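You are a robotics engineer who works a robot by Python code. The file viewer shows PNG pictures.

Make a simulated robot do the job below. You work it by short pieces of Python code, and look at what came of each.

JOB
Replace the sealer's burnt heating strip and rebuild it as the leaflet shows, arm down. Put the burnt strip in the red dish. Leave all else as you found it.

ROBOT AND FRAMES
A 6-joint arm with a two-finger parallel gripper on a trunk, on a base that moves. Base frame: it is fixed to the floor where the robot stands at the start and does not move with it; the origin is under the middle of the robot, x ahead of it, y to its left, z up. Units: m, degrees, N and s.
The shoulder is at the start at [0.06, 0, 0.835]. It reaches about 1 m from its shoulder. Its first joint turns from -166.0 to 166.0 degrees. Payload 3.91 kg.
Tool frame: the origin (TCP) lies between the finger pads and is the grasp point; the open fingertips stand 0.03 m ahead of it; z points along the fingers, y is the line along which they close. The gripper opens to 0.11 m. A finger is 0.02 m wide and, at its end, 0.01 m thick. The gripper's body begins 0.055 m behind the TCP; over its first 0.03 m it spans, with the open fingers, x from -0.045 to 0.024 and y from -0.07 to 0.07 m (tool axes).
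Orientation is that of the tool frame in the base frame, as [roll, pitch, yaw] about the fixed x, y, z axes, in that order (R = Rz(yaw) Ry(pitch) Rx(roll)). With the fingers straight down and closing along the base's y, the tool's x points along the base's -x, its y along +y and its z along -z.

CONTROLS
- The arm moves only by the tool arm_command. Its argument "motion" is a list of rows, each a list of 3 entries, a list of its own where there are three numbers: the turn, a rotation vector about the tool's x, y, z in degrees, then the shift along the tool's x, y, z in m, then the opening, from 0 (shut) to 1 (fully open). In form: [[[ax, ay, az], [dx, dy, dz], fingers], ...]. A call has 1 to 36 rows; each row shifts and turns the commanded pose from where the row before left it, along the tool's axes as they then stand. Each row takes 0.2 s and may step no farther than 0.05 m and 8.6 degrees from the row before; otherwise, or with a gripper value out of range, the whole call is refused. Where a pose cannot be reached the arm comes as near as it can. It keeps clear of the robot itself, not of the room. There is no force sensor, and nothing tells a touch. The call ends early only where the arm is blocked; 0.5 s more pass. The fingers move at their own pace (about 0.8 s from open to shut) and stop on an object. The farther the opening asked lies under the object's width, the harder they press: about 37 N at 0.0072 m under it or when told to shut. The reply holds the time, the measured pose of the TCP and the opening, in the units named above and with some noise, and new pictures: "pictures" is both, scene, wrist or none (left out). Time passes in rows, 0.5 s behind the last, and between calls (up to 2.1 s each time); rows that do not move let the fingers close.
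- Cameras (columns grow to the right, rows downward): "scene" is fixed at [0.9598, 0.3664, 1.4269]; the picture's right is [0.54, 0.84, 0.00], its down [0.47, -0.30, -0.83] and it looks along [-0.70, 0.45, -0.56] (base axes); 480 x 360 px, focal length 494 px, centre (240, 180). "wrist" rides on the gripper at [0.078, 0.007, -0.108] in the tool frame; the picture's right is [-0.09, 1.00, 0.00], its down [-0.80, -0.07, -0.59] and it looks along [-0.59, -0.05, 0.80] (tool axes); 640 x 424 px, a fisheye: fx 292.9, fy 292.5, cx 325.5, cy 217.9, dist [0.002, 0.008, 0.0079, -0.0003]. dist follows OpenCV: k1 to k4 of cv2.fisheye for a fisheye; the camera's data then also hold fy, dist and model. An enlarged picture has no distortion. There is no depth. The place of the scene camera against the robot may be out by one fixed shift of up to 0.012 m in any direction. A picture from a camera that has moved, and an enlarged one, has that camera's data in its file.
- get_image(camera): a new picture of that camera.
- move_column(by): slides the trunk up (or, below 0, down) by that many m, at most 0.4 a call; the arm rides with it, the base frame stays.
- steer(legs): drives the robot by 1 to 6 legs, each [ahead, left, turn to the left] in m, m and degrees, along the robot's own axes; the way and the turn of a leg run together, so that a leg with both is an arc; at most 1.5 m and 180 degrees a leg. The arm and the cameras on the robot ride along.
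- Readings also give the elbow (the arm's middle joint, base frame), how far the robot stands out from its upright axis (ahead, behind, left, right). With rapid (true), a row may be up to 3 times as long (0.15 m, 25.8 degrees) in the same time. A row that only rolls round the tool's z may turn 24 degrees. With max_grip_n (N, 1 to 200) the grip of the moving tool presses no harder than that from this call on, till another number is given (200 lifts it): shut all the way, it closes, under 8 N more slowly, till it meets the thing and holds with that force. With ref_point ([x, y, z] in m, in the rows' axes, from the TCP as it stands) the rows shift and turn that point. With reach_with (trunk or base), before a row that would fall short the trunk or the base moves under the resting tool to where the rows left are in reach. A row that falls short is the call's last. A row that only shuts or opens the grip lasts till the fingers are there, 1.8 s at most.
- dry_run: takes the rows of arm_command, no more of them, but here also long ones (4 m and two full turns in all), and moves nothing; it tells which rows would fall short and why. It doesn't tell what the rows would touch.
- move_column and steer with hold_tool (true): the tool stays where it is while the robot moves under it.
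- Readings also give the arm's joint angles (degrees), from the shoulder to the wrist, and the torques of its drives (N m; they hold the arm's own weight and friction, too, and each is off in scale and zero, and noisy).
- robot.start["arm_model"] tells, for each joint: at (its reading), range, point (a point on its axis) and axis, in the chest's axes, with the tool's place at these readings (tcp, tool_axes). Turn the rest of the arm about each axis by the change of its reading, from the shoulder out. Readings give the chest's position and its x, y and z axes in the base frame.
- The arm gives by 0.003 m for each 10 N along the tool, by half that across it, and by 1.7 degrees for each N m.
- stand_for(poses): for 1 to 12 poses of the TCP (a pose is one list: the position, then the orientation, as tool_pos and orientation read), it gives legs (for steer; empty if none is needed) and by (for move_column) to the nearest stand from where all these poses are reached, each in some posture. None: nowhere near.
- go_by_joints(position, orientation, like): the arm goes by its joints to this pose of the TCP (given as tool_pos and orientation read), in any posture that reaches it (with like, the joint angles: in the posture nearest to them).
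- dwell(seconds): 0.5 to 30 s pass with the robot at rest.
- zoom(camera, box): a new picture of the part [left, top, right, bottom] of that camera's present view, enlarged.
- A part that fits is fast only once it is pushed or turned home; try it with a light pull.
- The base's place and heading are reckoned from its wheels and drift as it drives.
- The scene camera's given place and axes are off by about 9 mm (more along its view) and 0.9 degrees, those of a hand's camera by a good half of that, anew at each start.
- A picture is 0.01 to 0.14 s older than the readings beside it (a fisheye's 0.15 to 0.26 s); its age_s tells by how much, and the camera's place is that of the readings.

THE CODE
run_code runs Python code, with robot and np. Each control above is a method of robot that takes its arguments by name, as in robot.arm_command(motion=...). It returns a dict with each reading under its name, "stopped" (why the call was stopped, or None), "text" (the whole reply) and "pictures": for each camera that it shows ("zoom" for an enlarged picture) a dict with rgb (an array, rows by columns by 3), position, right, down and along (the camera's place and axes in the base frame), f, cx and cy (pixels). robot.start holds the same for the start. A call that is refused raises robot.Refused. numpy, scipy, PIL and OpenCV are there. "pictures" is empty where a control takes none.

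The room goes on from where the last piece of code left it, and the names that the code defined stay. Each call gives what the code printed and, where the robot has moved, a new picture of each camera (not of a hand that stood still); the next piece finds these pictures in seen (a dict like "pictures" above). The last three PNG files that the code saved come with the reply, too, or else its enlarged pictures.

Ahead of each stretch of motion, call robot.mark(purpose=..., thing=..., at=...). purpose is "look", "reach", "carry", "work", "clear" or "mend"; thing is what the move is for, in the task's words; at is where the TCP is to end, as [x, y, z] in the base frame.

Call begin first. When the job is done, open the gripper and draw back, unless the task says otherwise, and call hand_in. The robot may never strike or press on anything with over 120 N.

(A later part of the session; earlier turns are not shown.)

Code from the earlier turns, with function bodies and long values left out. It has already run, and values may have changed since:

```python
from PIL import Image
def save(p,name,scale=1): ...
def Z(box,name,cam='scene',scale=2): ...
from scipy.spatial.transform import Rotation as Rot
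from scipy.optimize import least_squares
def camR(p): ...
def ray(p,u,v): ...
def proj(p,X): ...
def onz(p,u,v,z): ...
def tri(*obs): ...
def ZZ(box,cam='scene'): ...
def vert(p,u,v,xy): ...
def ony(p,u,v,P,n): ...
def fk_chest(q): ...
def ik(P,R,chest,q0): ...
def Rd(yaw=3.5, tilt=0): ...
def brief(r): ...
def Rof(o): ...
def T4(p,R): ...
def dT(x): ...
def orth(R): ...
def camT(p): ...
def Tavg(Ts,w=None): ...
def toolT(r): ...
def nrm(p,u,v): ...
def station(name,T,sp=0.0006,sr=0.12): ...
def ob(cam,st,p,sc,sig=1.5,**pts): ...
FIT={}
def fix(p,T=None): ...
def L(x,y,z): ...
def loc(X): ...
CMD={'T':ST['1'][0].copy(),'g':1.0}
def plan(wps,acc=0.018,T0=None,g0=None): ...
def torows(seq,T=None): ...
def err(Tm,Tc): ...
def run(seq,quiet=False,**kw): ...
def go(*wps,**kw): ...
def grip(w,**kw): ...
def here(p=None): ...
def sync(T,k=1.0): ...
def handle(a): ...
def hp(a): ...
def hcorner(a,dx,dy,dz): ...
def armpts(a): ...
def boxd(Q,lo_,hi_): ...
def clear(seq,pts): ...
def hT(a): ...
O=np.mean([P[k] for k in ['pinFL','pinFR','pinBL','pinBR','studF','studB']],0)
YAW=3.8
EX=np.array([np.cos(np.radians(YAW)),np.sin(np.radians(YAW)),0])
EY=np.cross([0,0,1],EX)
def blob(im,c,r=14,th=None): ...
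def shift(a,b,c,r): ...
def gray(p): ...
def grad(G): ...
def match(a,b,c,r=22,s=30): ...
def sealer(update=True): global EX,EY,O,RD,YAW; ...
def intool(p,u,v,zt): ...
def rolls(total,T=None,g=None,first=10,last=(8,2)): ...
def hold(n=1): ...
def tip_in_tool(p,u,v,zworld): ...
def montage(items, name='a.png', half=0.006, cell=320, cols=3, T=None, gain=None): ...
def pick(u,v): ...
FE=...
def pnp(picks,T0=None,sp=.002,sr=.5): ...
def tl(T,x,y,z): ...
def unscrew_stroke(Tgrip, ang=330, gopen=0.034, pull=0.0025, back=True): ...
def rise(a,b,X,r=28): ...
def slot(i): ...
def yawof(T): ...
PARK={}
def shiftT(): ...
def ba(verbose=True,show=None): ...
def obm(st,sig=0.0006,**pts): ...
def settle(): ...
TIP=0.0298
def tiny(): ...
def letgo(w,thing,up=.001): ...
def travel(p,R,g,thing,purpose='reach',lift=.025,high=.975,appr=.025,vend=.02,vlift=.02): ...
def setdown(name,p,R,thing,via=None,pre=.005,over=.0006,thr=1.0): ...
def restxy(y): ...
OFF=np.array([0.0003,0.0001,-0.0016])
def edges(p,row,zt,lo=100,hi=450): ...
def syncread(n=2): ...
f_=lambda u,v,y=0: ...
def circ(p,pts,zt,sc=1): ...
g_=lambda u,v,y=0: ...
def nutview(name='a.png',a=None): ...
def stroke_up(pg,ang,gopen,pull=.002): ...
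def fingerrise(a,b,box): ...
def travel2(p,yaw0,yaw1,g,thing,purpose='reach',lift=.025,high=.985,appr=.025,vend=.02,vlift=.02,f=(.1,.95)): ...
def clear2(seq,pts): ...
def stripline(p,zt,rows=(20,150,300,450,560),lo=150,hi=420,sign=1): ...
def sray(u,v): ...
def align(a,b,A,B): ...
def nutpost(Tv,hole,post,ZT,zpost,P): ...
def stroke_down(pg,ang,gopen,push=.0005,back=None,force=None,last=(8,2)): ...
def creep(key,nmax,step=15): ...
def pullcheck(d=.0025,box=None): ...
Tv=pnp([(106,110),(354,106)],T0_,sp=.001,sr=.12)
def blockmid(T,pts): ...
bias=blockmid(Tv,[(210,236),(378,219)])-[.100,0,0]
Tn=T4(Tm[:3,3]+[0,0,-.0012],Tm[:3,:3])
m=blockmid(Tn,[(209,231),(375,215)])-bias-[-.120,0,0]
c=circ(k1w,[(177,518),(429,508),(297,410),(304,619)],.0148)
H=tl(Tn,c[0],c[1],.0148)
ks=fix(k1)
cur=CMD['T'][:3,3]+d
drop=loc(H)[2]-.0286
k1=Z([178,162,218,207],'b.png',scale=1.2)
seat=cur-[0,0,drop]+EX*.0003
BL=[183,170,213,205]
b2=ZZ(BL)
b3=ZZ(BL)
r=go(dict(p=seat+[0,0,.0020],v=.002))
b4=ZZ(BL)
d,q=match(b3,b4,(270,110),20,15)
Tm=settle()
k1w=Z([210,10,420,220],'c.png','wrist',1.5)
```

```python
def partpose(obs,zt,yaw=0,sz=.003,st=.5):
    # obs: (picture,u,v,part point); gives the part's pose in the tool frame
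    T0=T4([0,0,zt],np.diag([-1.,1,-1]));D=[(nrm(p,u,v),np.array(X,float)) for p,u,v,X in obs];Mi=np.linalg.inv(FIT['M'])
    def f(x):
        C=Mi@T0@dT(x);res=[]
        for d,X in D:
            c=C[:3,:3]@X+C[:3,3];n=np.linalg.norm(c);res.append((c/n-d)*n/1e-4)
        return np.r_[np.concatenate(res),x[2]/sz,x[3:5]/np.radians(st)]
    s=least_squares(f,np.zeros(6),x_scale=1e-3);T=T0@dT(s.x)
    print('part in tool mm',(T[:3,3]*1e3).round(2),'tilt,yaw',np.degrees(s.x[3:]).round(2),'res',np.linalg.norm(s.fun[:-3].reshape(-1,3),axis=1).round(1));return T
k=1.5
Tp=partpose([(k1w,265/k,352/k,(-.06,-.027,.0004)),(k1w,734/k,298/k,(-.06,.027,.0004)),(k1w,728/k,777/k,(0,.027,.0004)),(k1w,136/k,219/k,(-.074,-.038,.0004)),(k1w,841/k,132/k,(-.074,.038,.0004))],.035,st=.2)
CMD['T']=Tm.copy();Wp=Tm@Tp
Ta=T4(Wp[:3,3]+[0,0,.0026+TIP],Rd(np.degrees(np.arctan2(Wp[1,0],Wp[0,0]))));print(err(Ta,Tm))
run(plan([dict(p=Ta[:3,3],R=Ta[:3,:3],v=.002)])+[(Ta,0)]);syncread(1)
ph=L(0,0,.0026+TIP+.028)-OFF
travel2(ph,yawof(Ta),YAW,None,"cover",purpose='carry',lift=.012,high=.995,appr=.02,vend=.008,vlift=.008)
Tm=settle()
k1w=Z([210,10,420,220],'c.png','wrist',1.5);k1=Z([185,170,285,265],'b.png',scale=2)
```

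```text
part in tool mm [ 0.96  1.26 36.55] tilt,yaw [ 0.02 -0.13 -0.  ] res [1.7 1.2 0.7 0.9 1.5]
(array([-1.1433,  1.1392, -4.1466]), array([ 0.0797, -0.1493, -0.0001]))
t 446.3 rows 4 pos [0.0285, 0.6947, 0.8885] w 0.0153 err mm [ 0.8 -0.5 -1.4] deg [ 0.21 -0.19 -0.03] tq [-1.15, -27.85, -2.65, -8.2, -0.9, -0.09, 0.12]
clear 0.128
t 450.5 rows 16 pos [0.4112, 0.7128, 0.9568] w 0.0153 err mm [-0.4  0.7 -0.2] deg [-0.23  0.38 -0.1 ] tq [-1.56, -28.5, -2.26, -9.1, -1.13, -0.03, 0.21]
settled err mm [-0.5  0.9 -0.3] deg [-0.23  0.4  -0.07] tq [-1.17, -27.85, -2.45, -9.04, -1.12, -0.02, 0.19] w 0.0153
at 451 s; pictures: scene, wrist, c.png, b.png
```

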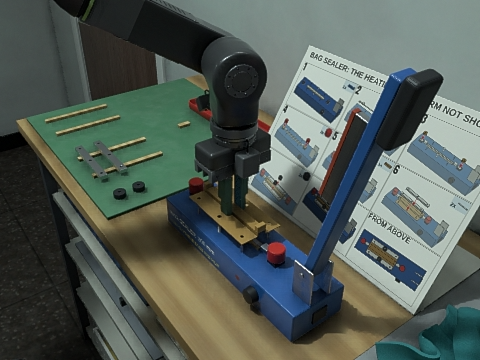

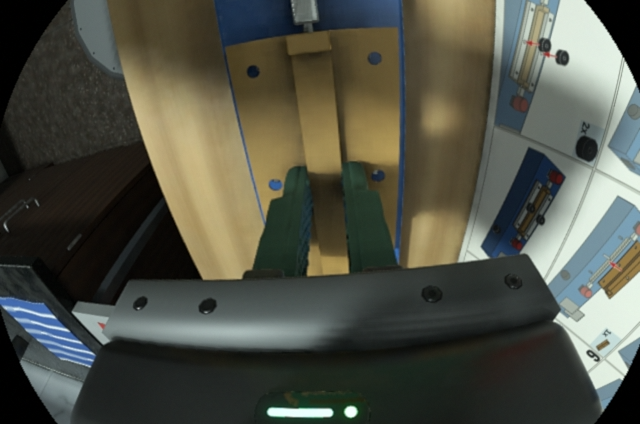

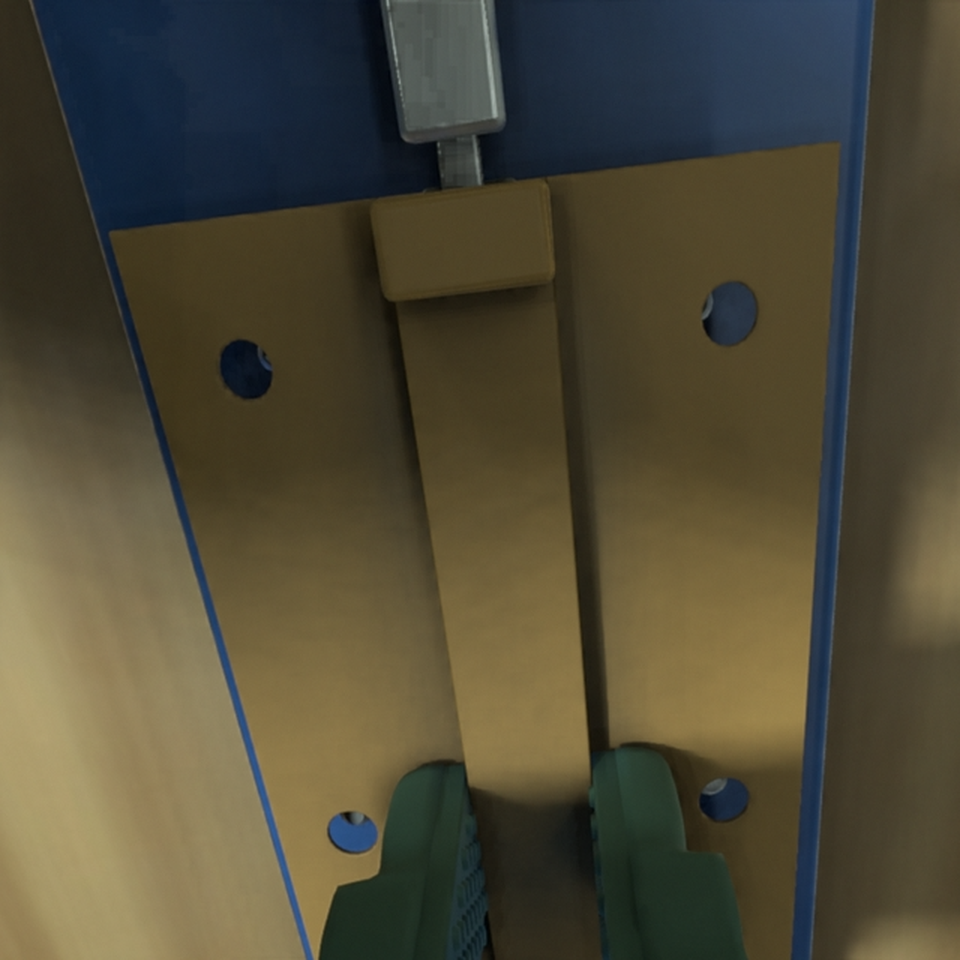

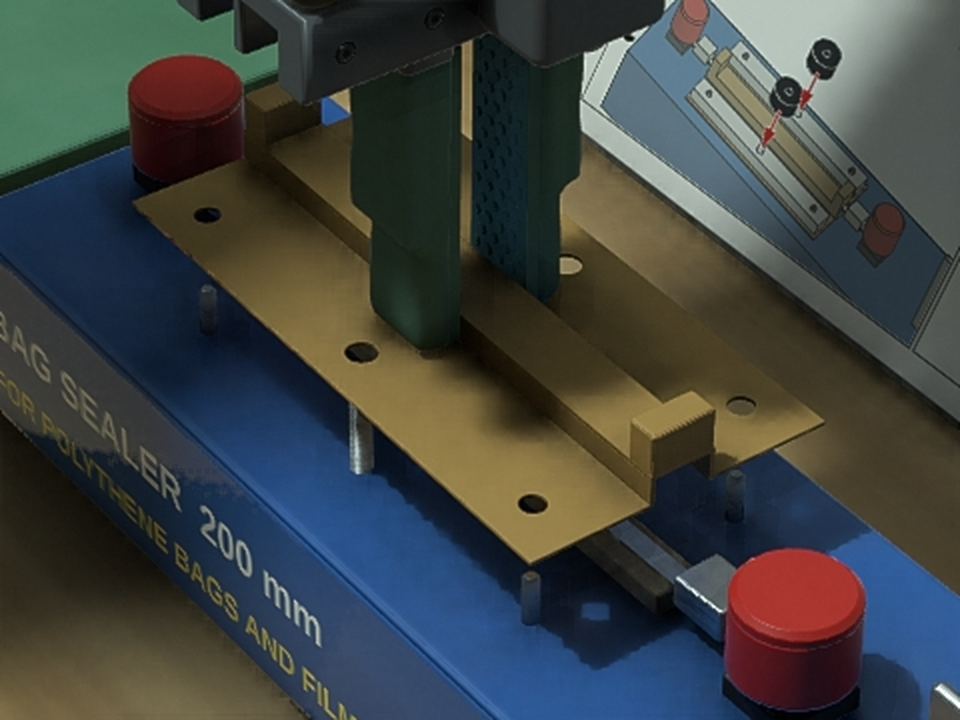

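```python
Tp=partpose([(k1w,246/k,369/k,(-.06,-.027,.0004)),(k1w,730/k,313/k,(-.06,.027,.0004)),(k1w,724/k,799/k,(0,.027,.0004)),(k1w,352/k,832/k,(0,-.027,.0004)),(k1w,109/k,231/k,(-.074,-.038,.0004)),(k1w,840/k,142/k,(-.074,.038,.0004))],.032,st=.5)
def joint(Tm,Tp,sobs,wobs,ssig=.0002):
    T0=T4(Tm[:3,3]+[0,0,-.0012],Tm[:3,:3]);S=[(ray(fix(p),u,v),np.r_[X,1]) for p,u,v,X in sobs];Wv=[(nrm(p,u,v),X,sg) for p,u,v,X,sg in wobs]
    def f(x):
        T=T0@dT(x);res=[x[:3]/.001,x[3:]/np.radians(.15)];C=T@FIT['M']
        for (o,d),X in S: q=(T@Tp@X)[:3]-o;res.append((q-d*(q@d))/ssig)
        for d,X,sg in Wv: c=(X-C[:3,3])@C[:3,:3];n=np.linalg.norm(c);res.append((c/n-d)*n/sg)
        return np.concatenate(res)
    s=least_squares(f,np.zeros(6),x_scale=1e-3);T=T0@dT(s.x);Wp=T@Tp
    rv=np.degrees((Rot.from_euler('z',-YAW,degrees=True)*Rot.from_matrix(Wp[:3,:3])).as_rotvec())
    print('part local mm',(loc(Wp[:3,3])*1e3).round(2),'rot',rv.round(2),'res',np.linalg.norm(s.fun[6:].reshape(-1,3),axis=1).round(1),'tool corr',(s.x[:3]*1e3).round(1));return T,Wp
Tv,Wp=joint(Tm,Tp,[(k1,u/2,v/2,X) for u,v,X in [(208,215,(-.06,-.027,.0004)),(361,352,(0,-.027,.0004)),(532,504,(.06,-.027,.0004)),(741,405,(.06,.027,.0004))]],
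   [(k1w,357/k,815/k,L(*FE['studF']),.0003),(k1w,715/k,782/k,L(*FE['studB']),.0003)])
print('pin tips by scene',[(loc(onz(fix(k1),u/2,v/2,O[2]+.0108))*1e3).round(1) for u,v in [(208,288),(531,576),(735,473)]])
tiny()
```

```text
part in tool mm [ 0.16 -0.08 31.24] tilt,yaw [-0.37  0.06 -0.06] res [0.3 1.2 1.2 1.3 0.7 1.3]
part local mm [-0.45  0.63 29.49] rot [-0.56  0.62 -0.16] res [0.9 1.1 1.2 2.3 1.  1. ] tool corr [-0.7 -0.  -0.3]
pin tips by scene [array([-60.9, -26.9,  10.8]), array([ 60.1, -27.1,  10.8]), array([59.7, 27.3, 10.8])]
at 451 s; pictures: a.png
```

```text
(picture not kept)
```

```python
def partgoal(Tp,x,y,z): return T4(L(x,y,z),Rot.from_euler('z',YAW,degrees=True).as_matrix())@np.linalg.inv(Tp)
CMD['T']=Tv.copy()
G1=partgoal(Tp,0,0,.0275);G2=partgoal(Tp,0,0,.0135)
r=go(dict(p=G1[:3,3],R=G1[:3,:3],v=.0015,r=0),dict(p=G2[:3,3],v=.003));Tm=settle()
k1w=Z([210,10,420,220],'c.png','wrist',1.2);k1=Z([185,170,285,265],'b.png',scale=1.5)
```

```text
t 453.3 rows 9 pos [0.4124, 0.711, 0.9401] w 0.0153 err mm [ 0.3 -1.1  0.4] deg [ 0.15 -0.23  0.33] tq [-0.83, -28.64, -2.3, -8.92, -1.07, 0.09, 0.15]
settled err mm [ 0.2 -0.7  0.4] deg [ 0.12 -0.22  0.36] tq [-0.69, -28.28, -2.67, -8.96, -1.04, 0.08, 0.2] w 0.0153
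at 454 s; pictures: scene, wrist, c.png, b.png
```

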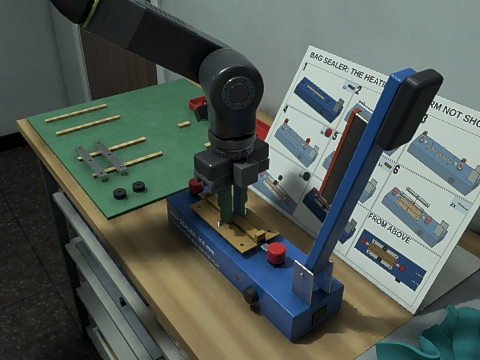

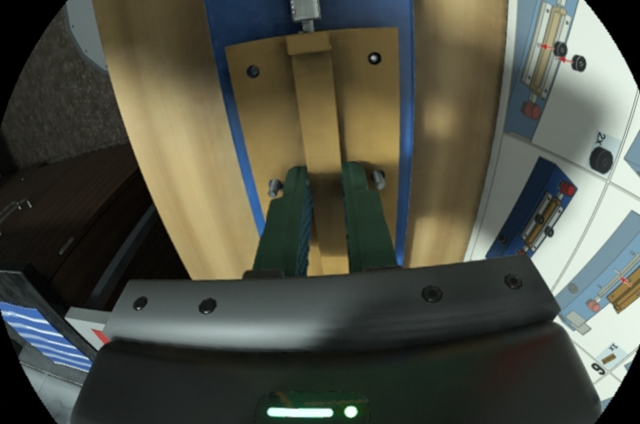

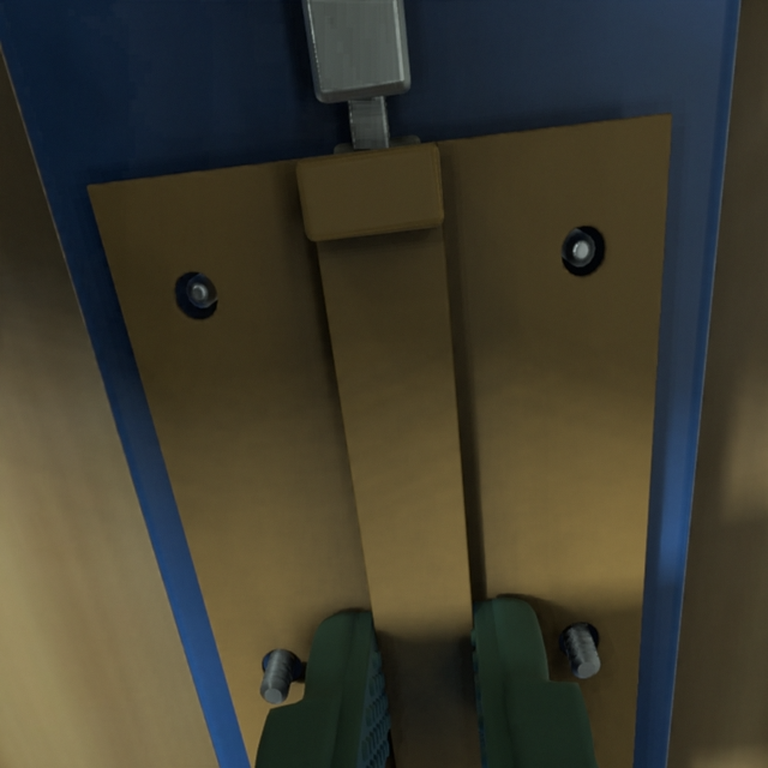

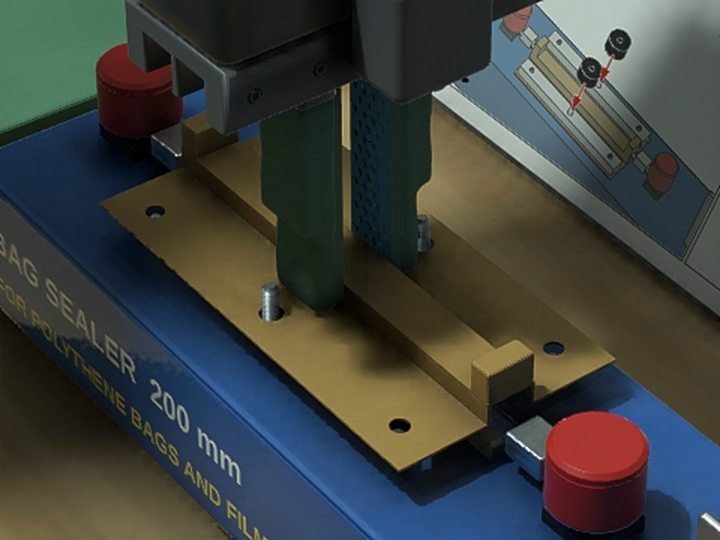

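```python
r0=CMD['r'];G3=partgoal(Tp,0,0,-.0010)
r=go(dict(p=G3[:3,3]+[0,0,.003],v=.003,r=0),dict(p=G3[:3,3],v=.002));print(np.round(np.array(r['joint torques'])-r0['joint torques'],1))
k1=Z([185,175,280,265],'b.png',scale=2)
print(proj(fix(k1),[L(-.074,-.038,.0004),L(.074,-.038,.0004),L(.074,.038,.0004)])*2)
```

```text
t 455.1 rows 6 pos [0.4124, 0.7121, 0.9272] w 0.0153 err mm [0.3 0.  2. ] deg [-0.06 -0.15  0.33] tq [-2.88, -24.83, -2.23, -8.03, -0.59, -0.07, 0.23]
[-2.2  3.5  0.4  0.9  0.5 -0.2  0. ]
[[138.2266 291.5665]
 [551.7854 670.8274]
 [853.9151 515.875 ]]
at 455 s; pictures: scene, wrist, b.png
```

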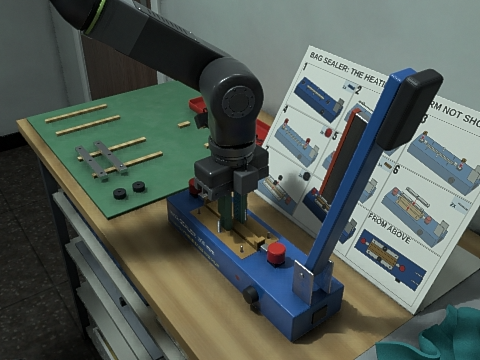

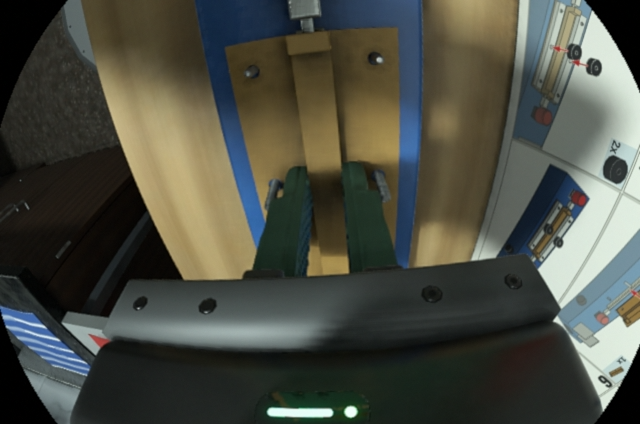

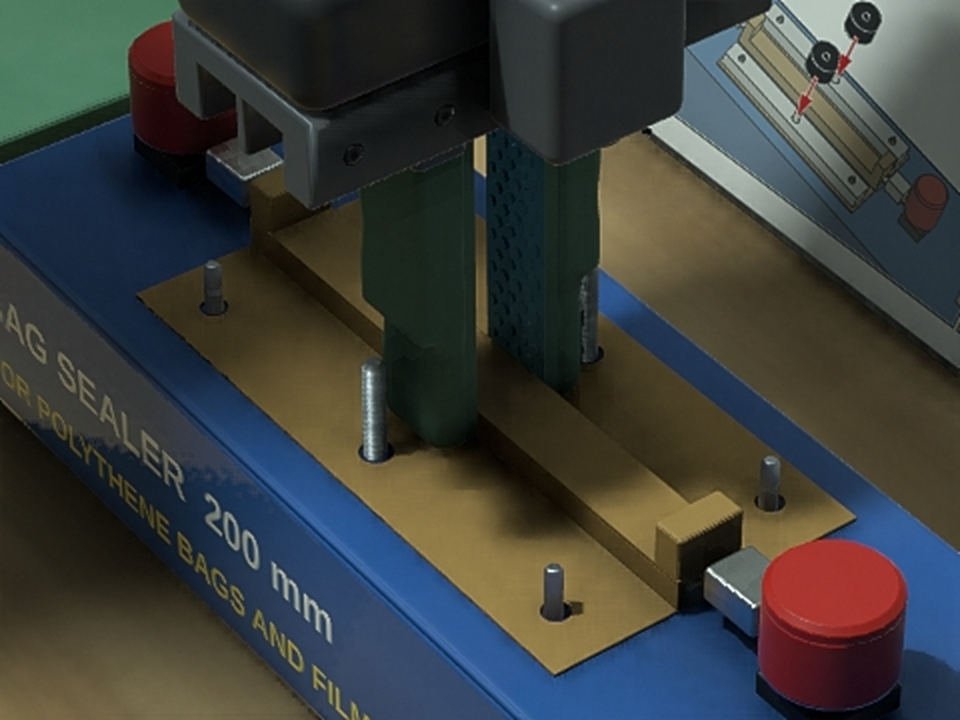

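```python
S=robot.get_image(camera='scene')['pictures']['scene'];save(S,'a.png',2)
Wn=robot.get_image(camera='wrist')['pictures']['wrist'];save(Wn,'b.png',2)
print(CMD['T'].round(4), CMD['r']['gripper_width'], CMD['r']['joint angles'])
print(proj(fix(S),[L(0,0,0),L(-.1,0,0),L(.1,0,0),PARK['barF'][:3,3],PARK['kF'][:3,3]]))
```

```text
[[-0.9967 -0.0814  0.0004  0.4121]
 [-0.0814  0.9967  0.0066  0.7121]
 [-0.001   0.0065 -1.      0.9252]
 [ 0.      0.      0.      1.    ]] 0.0153 [-74.9, 48.9, 0.0, 74.3, 0.0, 56.3, 69.8]
[[232.8864 225.1393]
 [200.034  196.9333]
 [271.4816 258.2759]
 [ 89.5762 149.2954]
 [118.8    183.9863]]
at 455 s; pictures: a.png, b.png
```

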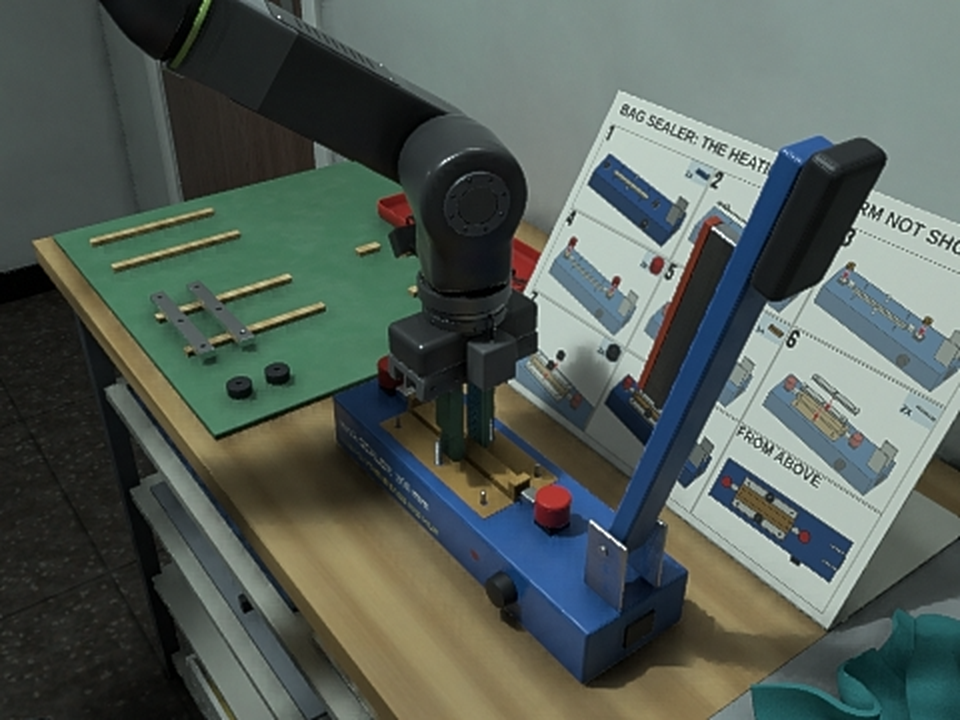

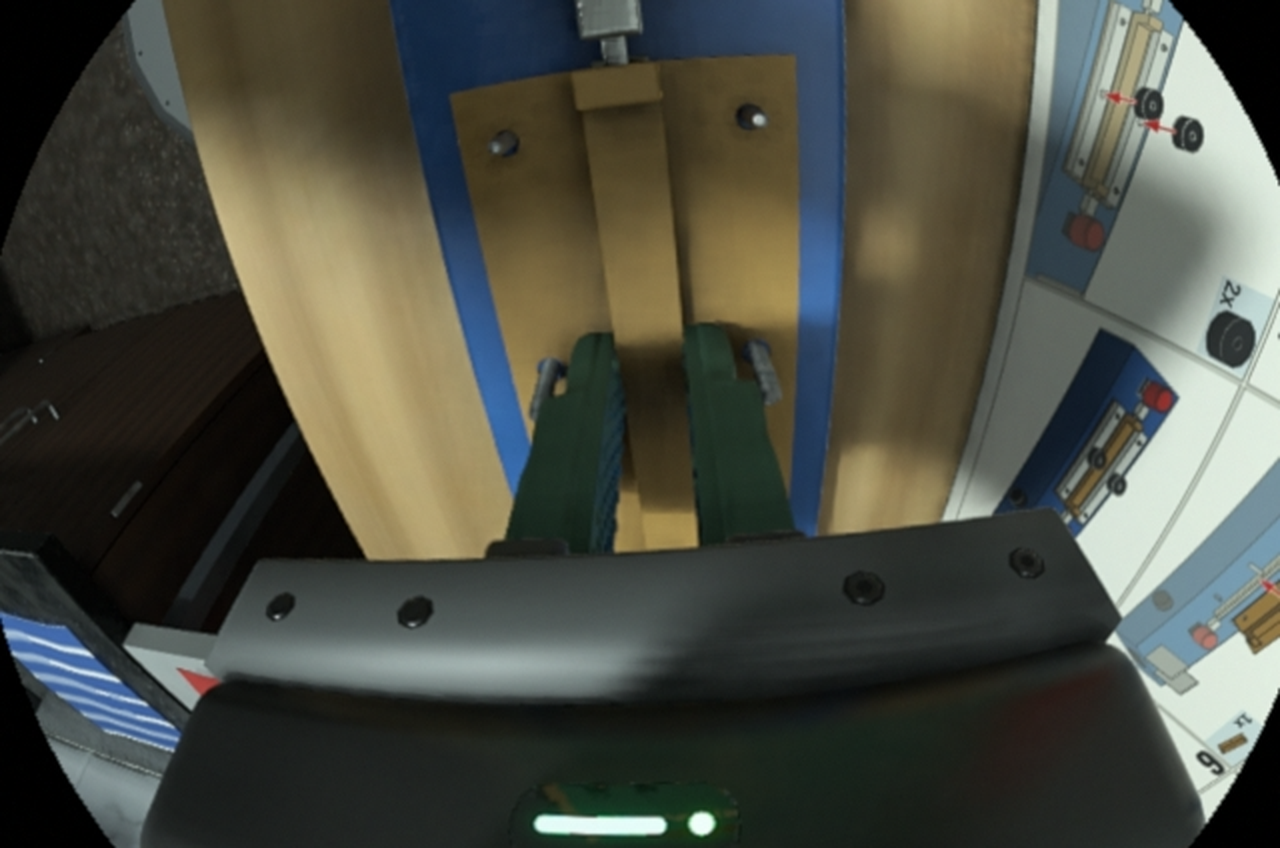

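```python
its=[]
for k in('barF','barB'):
    T=PARK[k];c=T[:3,3]+OFF+[0,0,-TIP+.004]
    for x in(-.06,0,.06): its.append(('s',c+np.array([np.cos(np.radians(3.6)),np.sin(np.radians(3.6)),0])*x))
montage(its,half=.015)
print(OFF)
```

```text
[ 0.0003  0.0001 -0.0016]
at 455 s; pictures: a.png
```

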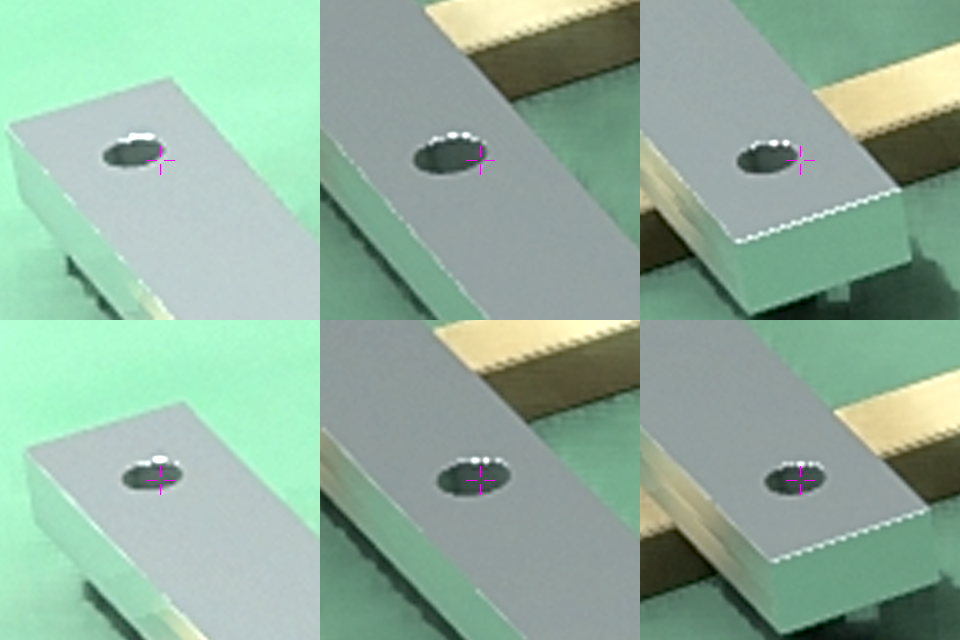

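```python
HB={}
for k,pk_ in(('barF',[(134,152),(450,155),(768,157)]),('barB',[(152,476),(473,479),(795,480)])):
    zt_=PARK[k][2,3]+OFF[2]-TIP+.004;Q=[]
    for u,v in pk_:
        cam,X,z,a,b=pick(u,v);Q.append(onz(fix(z),a,b,zt_))
    HB[k]=np.array(Q);print(k,HB[k].round(4),np.degrees(np.arctan2(*(Q[2]-Q[0])[[1,0]])))
letgo(.0215,"cover",up=.0013)
pb=PARK['barB'][:3,3]+[0,0,.0003]
r=travel2(pb,YAW,3.6,.026,"back clamp bar",lift=.026,high=.975)
Tm=settle()
k1w=ZZ([240,60,420,300],'wrist');save(k1w,'a.png',1.5)
```

```text
barF [[-0.027   0.5864  0.8638]
 [ 0.0333  0.5897  0.8638]
 [ 0.0934  0.5932  0.8638]] 3.2193445792386792
barB [[-0.0295  0.6286  0.8635]
 [ 0.031   0.6323  0.8635]
 [ 0.0911  0.6362  0.8635]] 3.5668633380473653
clear 0.128
t 459.8 rows 14 pos [0.0325, 0.6323, 0.8905] w 0.0256 err mm [ 1.3 -0.4 -0.7] deg [ 0.01 -0.1   0.2 ] tq [-0.91, -24.83, -2.55, -7.72, -0.67, 0.09, 0.2]
settled err mm [ 1.2 -0.5 -1.1] deg [ 0.06 -0.1   0.17] tq [-1.01, -24.03, -2.52, -7.04, -0.77, 0.04, 0.18] w 0.0256
at 460 s; pictures: scene, wrist, a.png
```

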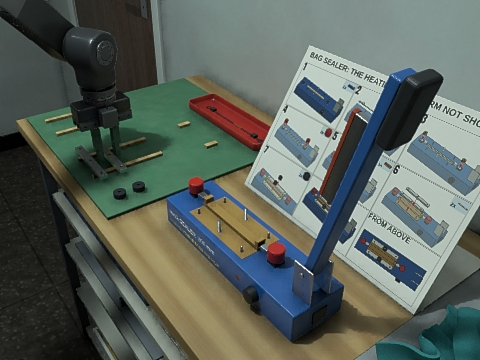

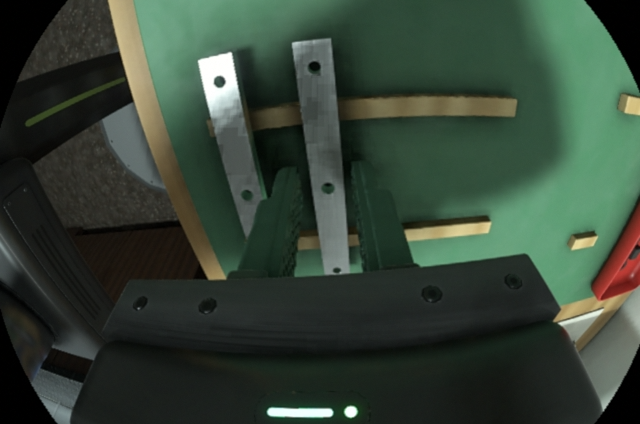

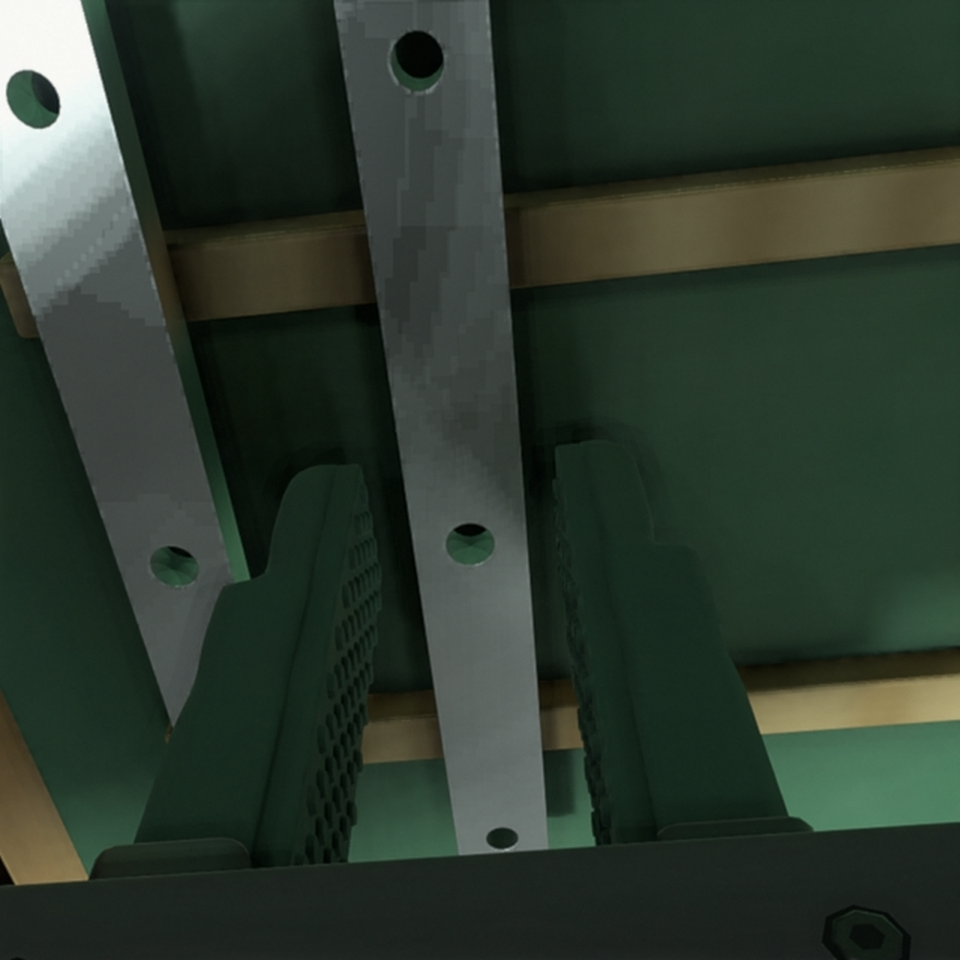

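```python
obs=[(k1w,417/1.5,62/1.5,(-.06,0,0)),(k1w,470/1.5,544/1.5,(0,0,0)),(k1w,502/1.5,838/1.5,(.06,0,0))]
Tp=partpose(obs,TIP-.004)
for row in (100,300,500): print(edges(k1w,row,Tp[2,3],lo=200,hi=385))
print(TIP-Tp[2,3])
```

```text
part in tool mm [-1.42  0.56 24.42] tilt,yaw [-0.    0.08  0.03] res [0.1 0.2 0.1]
[array([50.68, -7.55]), array([49.08,  8.65])]
[array([13.89, -7.44]), array([12.31,  8.62])]
[array([-39.77,  -7.51]), array([-41.33,   8.57])]
0.005381583183443235
at 460 s; pictures: none, as the robot has not moved
```

```python
robot.mark(purpose='reach',thing='back clamp bar',at=(Tm[:3,3]+[0,0,.0013]).tolist())
Tg=T4(CMD['T'][:3,3]+[-.0005,.0004,.0014],CMD['T'][:3,:3])
r=run([(Tg,.026/.11),(Tg,0)])
k1w=ZZ([240,60,420,300],'wrist');save(k1w,'a.png',1.5)
```

```text
t 461.2 rows 2 pos [0.0319, 0.6331, 0.8898] w 0.0154 err mm [ 1.2  0.  -2.8] deg [-0.09 -0.21  0.2 ] tq [-1.33, -24.88, -2.91, -7.59, -0.91, -0.02, 0.25]
at 461 s; pictures: scene, wrist, a.png
```

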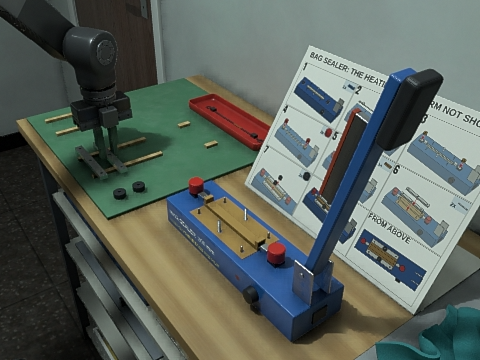

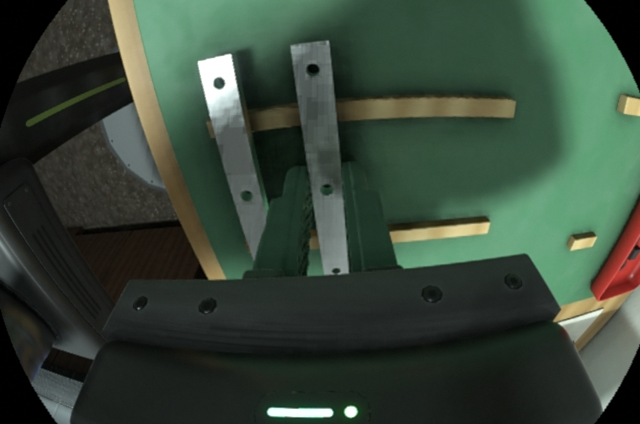

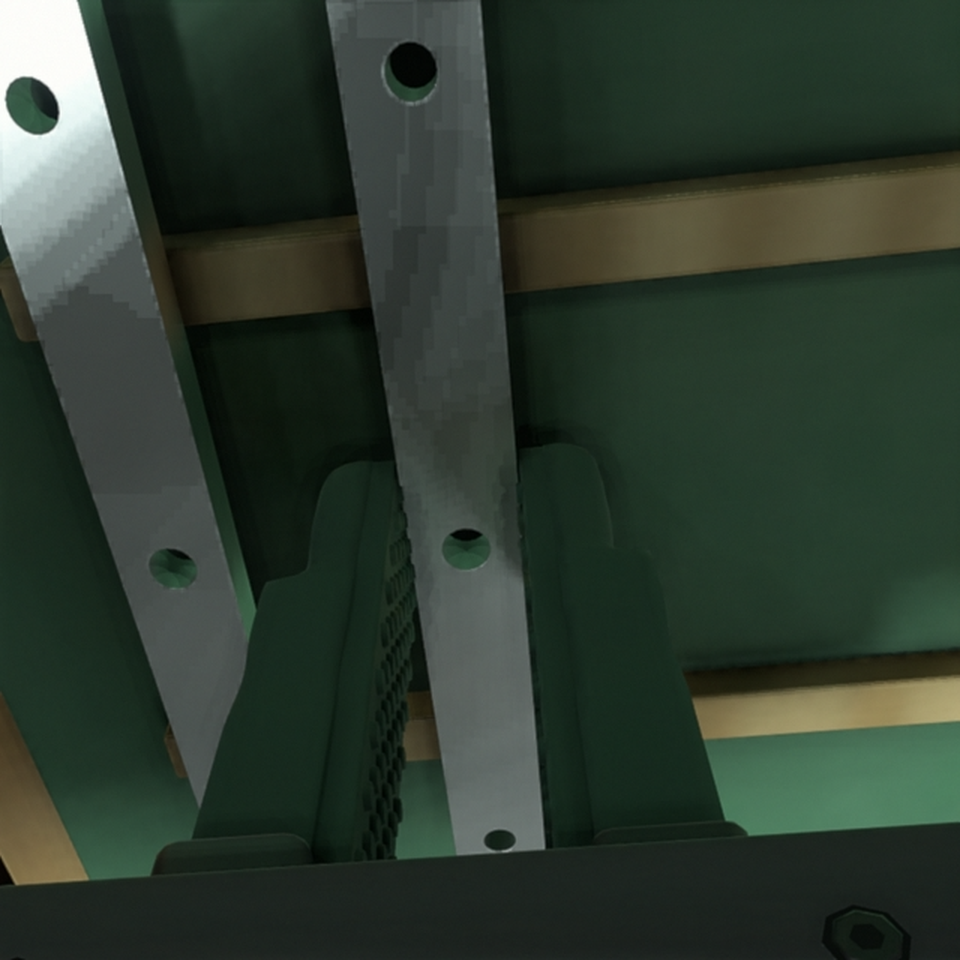

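```python
obs=[(k1w,410.5/1.5,73/1.5,(-.06,0,0)),(k1w,466/1.5,549/1.5,(0,0,0)),(k1w,499.5/1.5,840/1.5,(.06,0,0))]
Tp=partpose(obs,TIP-.004);print(TIP-Tp[2,3])
G1=partgoal(Tp,0,.027,.0085+.0233+.0035);print(G1.round(4))
print(yawof(G1[:3,:3]) if True else 0)
```

```text
part in tool mm [-2.43 -0.1  24.85] tilt,yaw [-0.    0.16  0.19] res [0.2 0.3 0.2]
0.004949492241652746
[[-0.997  -0.077   0.0028  0.4073]
 [-0.077   0.997   0.0002  0.739 ]
 [-0.0028  0.     -1.      0.9551]
 [ 0.      0.      0.      1.    ]]
4.4153523190070025
at 461 s; pictures: none, as the robot has not moved
```

```python
r=travel2(G1[:3,3]-OFF,3.6,4.4,None,"back clamp bar",purpose='carry',lift=.012,high=.98,appr=.012,vend=.006)
Tm=settle()
k1w=ZZ([240,60,420,300],'wrist');save(k1w,'b.png',1.5)
Wp=T4(Tm[:3,3]+OFF,Tm[:3,:3])@Tp
print(FE)
montage([('w',FE['pinFL']),('w',FE['pinBL']),('w',FE['studF']),('s',tl(Wp,-.06,0,0)),('s',tl(Wp,.06,0,0)),('s',tl(Wp,.072,-.008,0)),('s',FE['pinFL']),('s',FE['pinFR']),('s',FE['studF'])],T=T4(Tm[:3,3]+OFF,Tm[:3,:3]))
```

```text
clear 0.133
t 465.1 rows 14 pos [0.4052, 0.7392, 0.9573] w 0.0154 err mm [-1.8  0.3  0.6] deg [ 0.05 -0.6   0.3 ] tq [-1.77, -29.78, -2.75, -9.71, -1.16, -0.09, 0.21]
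settled err mm [-1.4  0.4  0.5] deg [ 0.02 -0.58  0.39] tq [-1.17, -29.13, -2.5, -9.8, -1.09, -0.01, 0.21] w 0.0154
{'pinFL': (-0.06, -0.027, 0.0108), 'pinFR': (0.06, -0.027, 0.0108), 'pinBL': (-0.06, 0.027, 0.0108), 'pinBR': (0.06, 0.027, 0.0108), 'studF': (0, -0.027, 0.0233), 'studB': (0, 0.027, 0.0233), 'postL': (-0.11, 0, 0.0248), 'postR': (0.11, 0, 0.0248)}
at 466 s; pictures: scene, wrist, b.png, a.png
```

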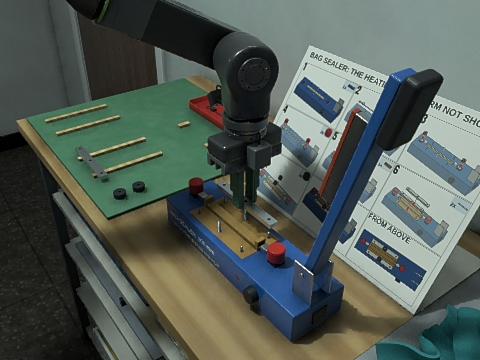

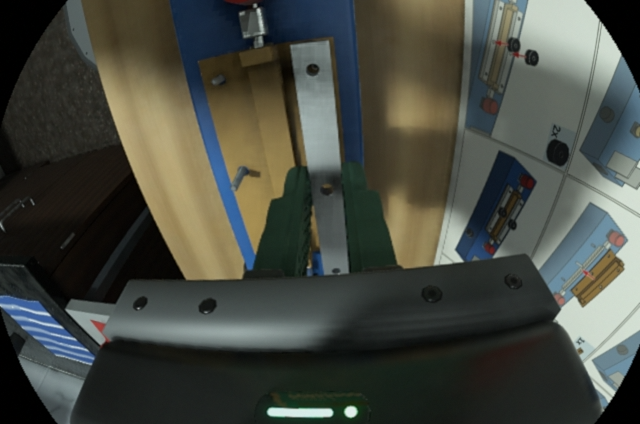

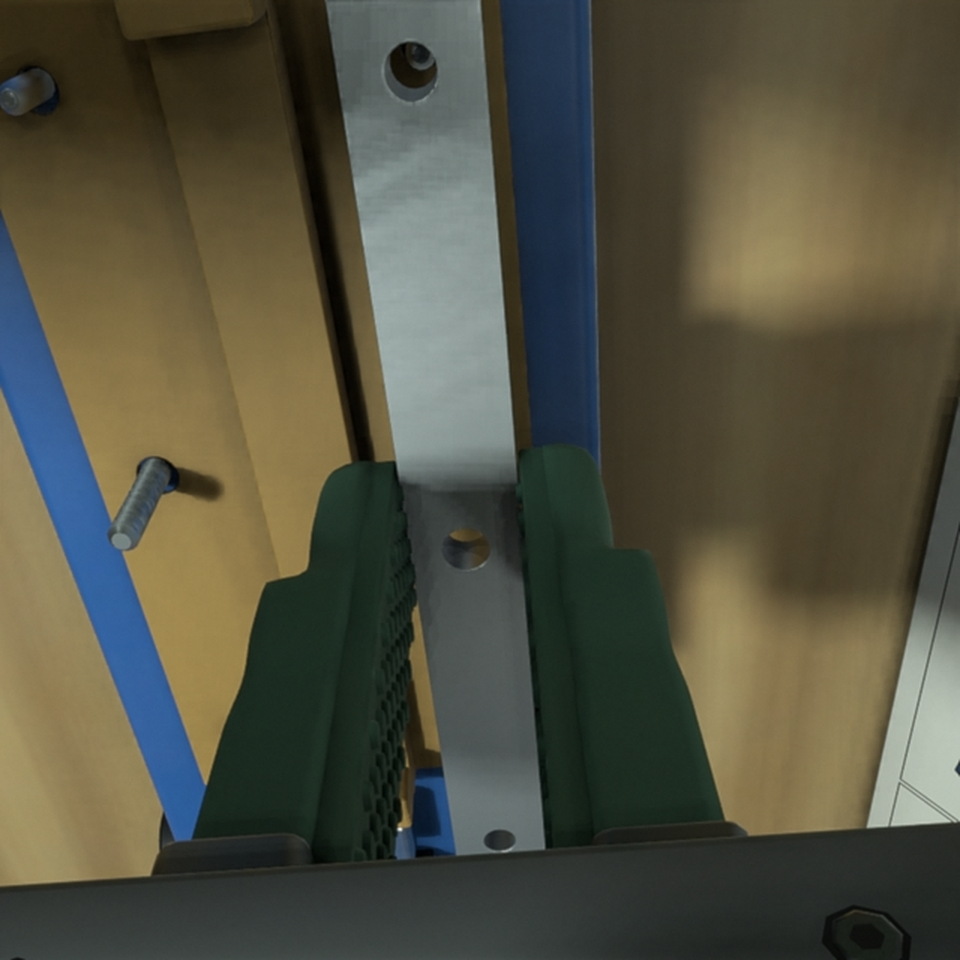

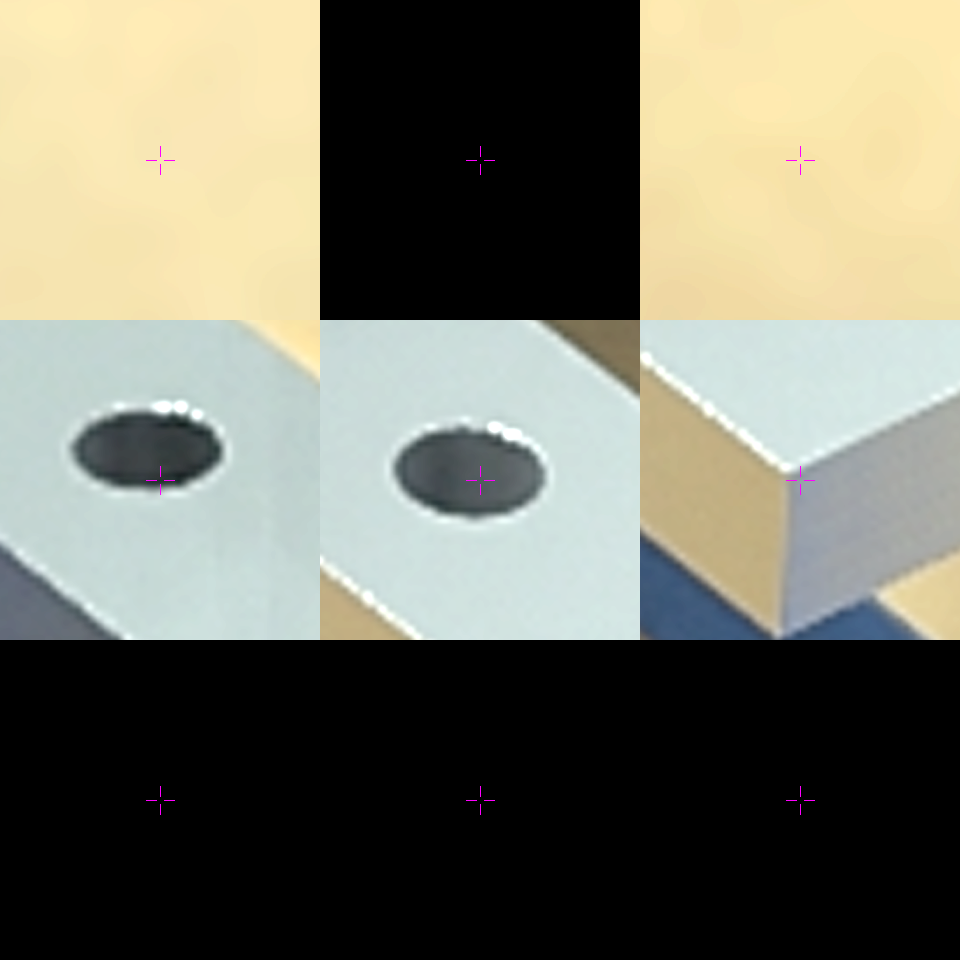

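```python
F=lambda k:L(*FE[k])
montage([('w',F('pinFL')),('w',F('pinBL')),('w',F('studF')),('s',tl(Wp,-.06,0,0)),('s',tl(Wp,.06,0,0)),('s',tl(Wp,.072,-.008,0)),('s',F('pinFL')),('s',F('pinFR')),('s',F('studF'))],T=T4(Tm[:3,3]+OFF,Tm[:3,:3]))
```

```text
at 466 s; pictures: a.png
```

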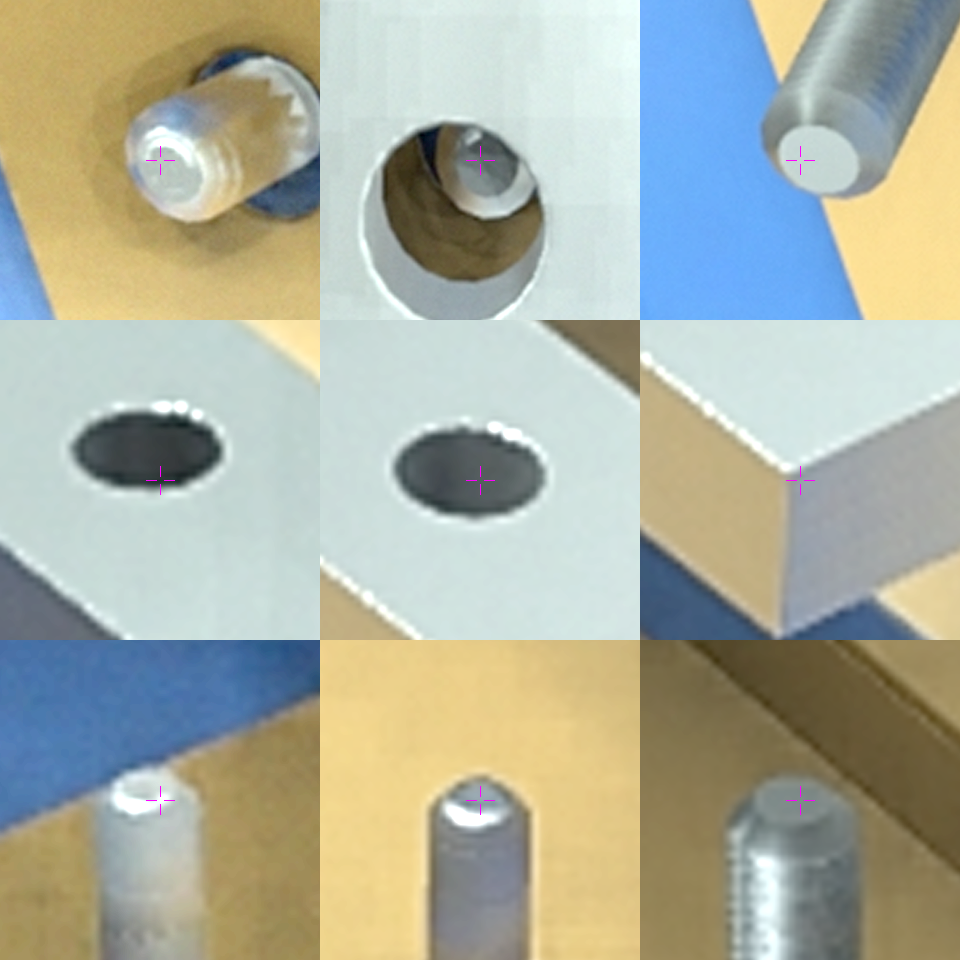

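```python
def SO(u,v,X): cam,_,z,a,b=pick(u,v);return (z,a,b,X)
def WO(u,v,sg=.00015): cam,X,z,a,b=pick(u,v);return (z,a,b,X,sg)
sob=[SO(147,450,(-.06,0,0)),SO(469,472,(.06,0,0)),SO(789,471,(.072,-.008,0))]
wob=[WO(160,168),WO(487,164),WO(819,160)]
for u,v in((143,790),(480,797),(793,802)):
    cam,X,z,a,b=pick(u,v);print((loc(onz(fix(z),a,b,X[2]))*1e3).round(2))
Tj,Wp=joint(Tm,Tp,sob,wob)
Tq=pnp([(160,168),(487,164),(819,160)],T4(Tm[:3,3]+OFF,Tm[:3,:3]),sp=.001,sr=.15)
W2_=Tq@Tp
for W_ in(Wp,W2_): print([(loc(tl(W_,x,0,-.008))*1e3).round(2) for x in(-.06,0,.06)])
sealer(update=False);tiny()
```

```text
[-60.9  -27.17  10.8 ]
[ 59.87 -26.9   10.8 ]
[ -0.06 -27.28  23.3 ]
part local mm [-1.43 27.28 36.51] rot [ 0.11 -0.31  0.24] res [2.2 0.8 0.5 2.8 1.  1.3] tool corr [-0.1 -0.2 -0.3]
pnp - cmd: mm [-0.23 -0.42  0.28] deg [ 0.07 -0.2  -0.21] res(0.1mm) [2.6 1.2 2. ]
  tcp loc mm [-4.13 27.25 60.9 ]
[array([-61.38,  27.05,  28.18]), array([-1.38, 27.3 , 28.51]), array([58.61, 27.55, 28.84])]
[array([-61.27,  26.98,  27.43]), array([-1.27, 27.16, 28.08]), array([58.72, 27.34, 28.74])]
sealer shift mm [ 0.34 -3.03] deg 0.817 n 8 res 0.37
at 466 s; pictures: a.png
```

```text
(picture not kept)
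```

```python
Tt=Tavg([Tj,Tq]);CMD['T']=Tt.copy()   # true frame from here on
Ga=partgoal(Tp,-.0001,.0271,.0085+.0245);Gb=partgoal(Tp,-.0001,.0271,.0085+.0125)
robot.mark(purpose='carry',thing='back clamp bar',at=(partgoal(Tp,0,.027,.0085)[:3,3]-OFF).tolist())
r0=CMD['r']
r=go(dict(p=Ga[:3,3],R=Ga[:3,:3],v=.003,r=.001),dict(p=Gb[:3,3],v=.004))
print(np.round(np.array(r['joint torques'])-r0['joint torques'],1))
Tm=settle();Wp=T4(Tm[:3,3]+OFF,Tm[:3,:3])@Tp
montage([('w',F('pinFL')),('w',F('pinBL')),('w',F('studF')),('s',tl(Wp,-.06,0,0)),('s',tl(Wp,.06,0,0)),('s',tl(Wp,.072,-.008,0)),('w',F('studB')),('s',F('pinBR')),('s',F('pinBL'))],T=T4(Tm[:3,3]+OFF,Tm[:3,:3]))
```

```text
t 466.9 rows 5 pos [0.4081, 0.7375, 0.9404] w 0.0154 err mm [ 0.9 -1.6 -0.4] deg [ 0.19  0.08 -0.01] tq [-1.23, -30.24, -2.42, -9.22, -1.06, -0.05, 0.16]
[-0.1 -1.1  0.1  0.6  0.  -0.  -0. ]
settled err mm [ 0.5 -1.4 -0.2] deg [ 0.16  0.1  -0.05] tq [-0.98, -29.94, -2.54, -9.81, -1.06, 0.0, 0.23] w 0.0154
at 467 s; pictures: scene, wrist, a.png
```

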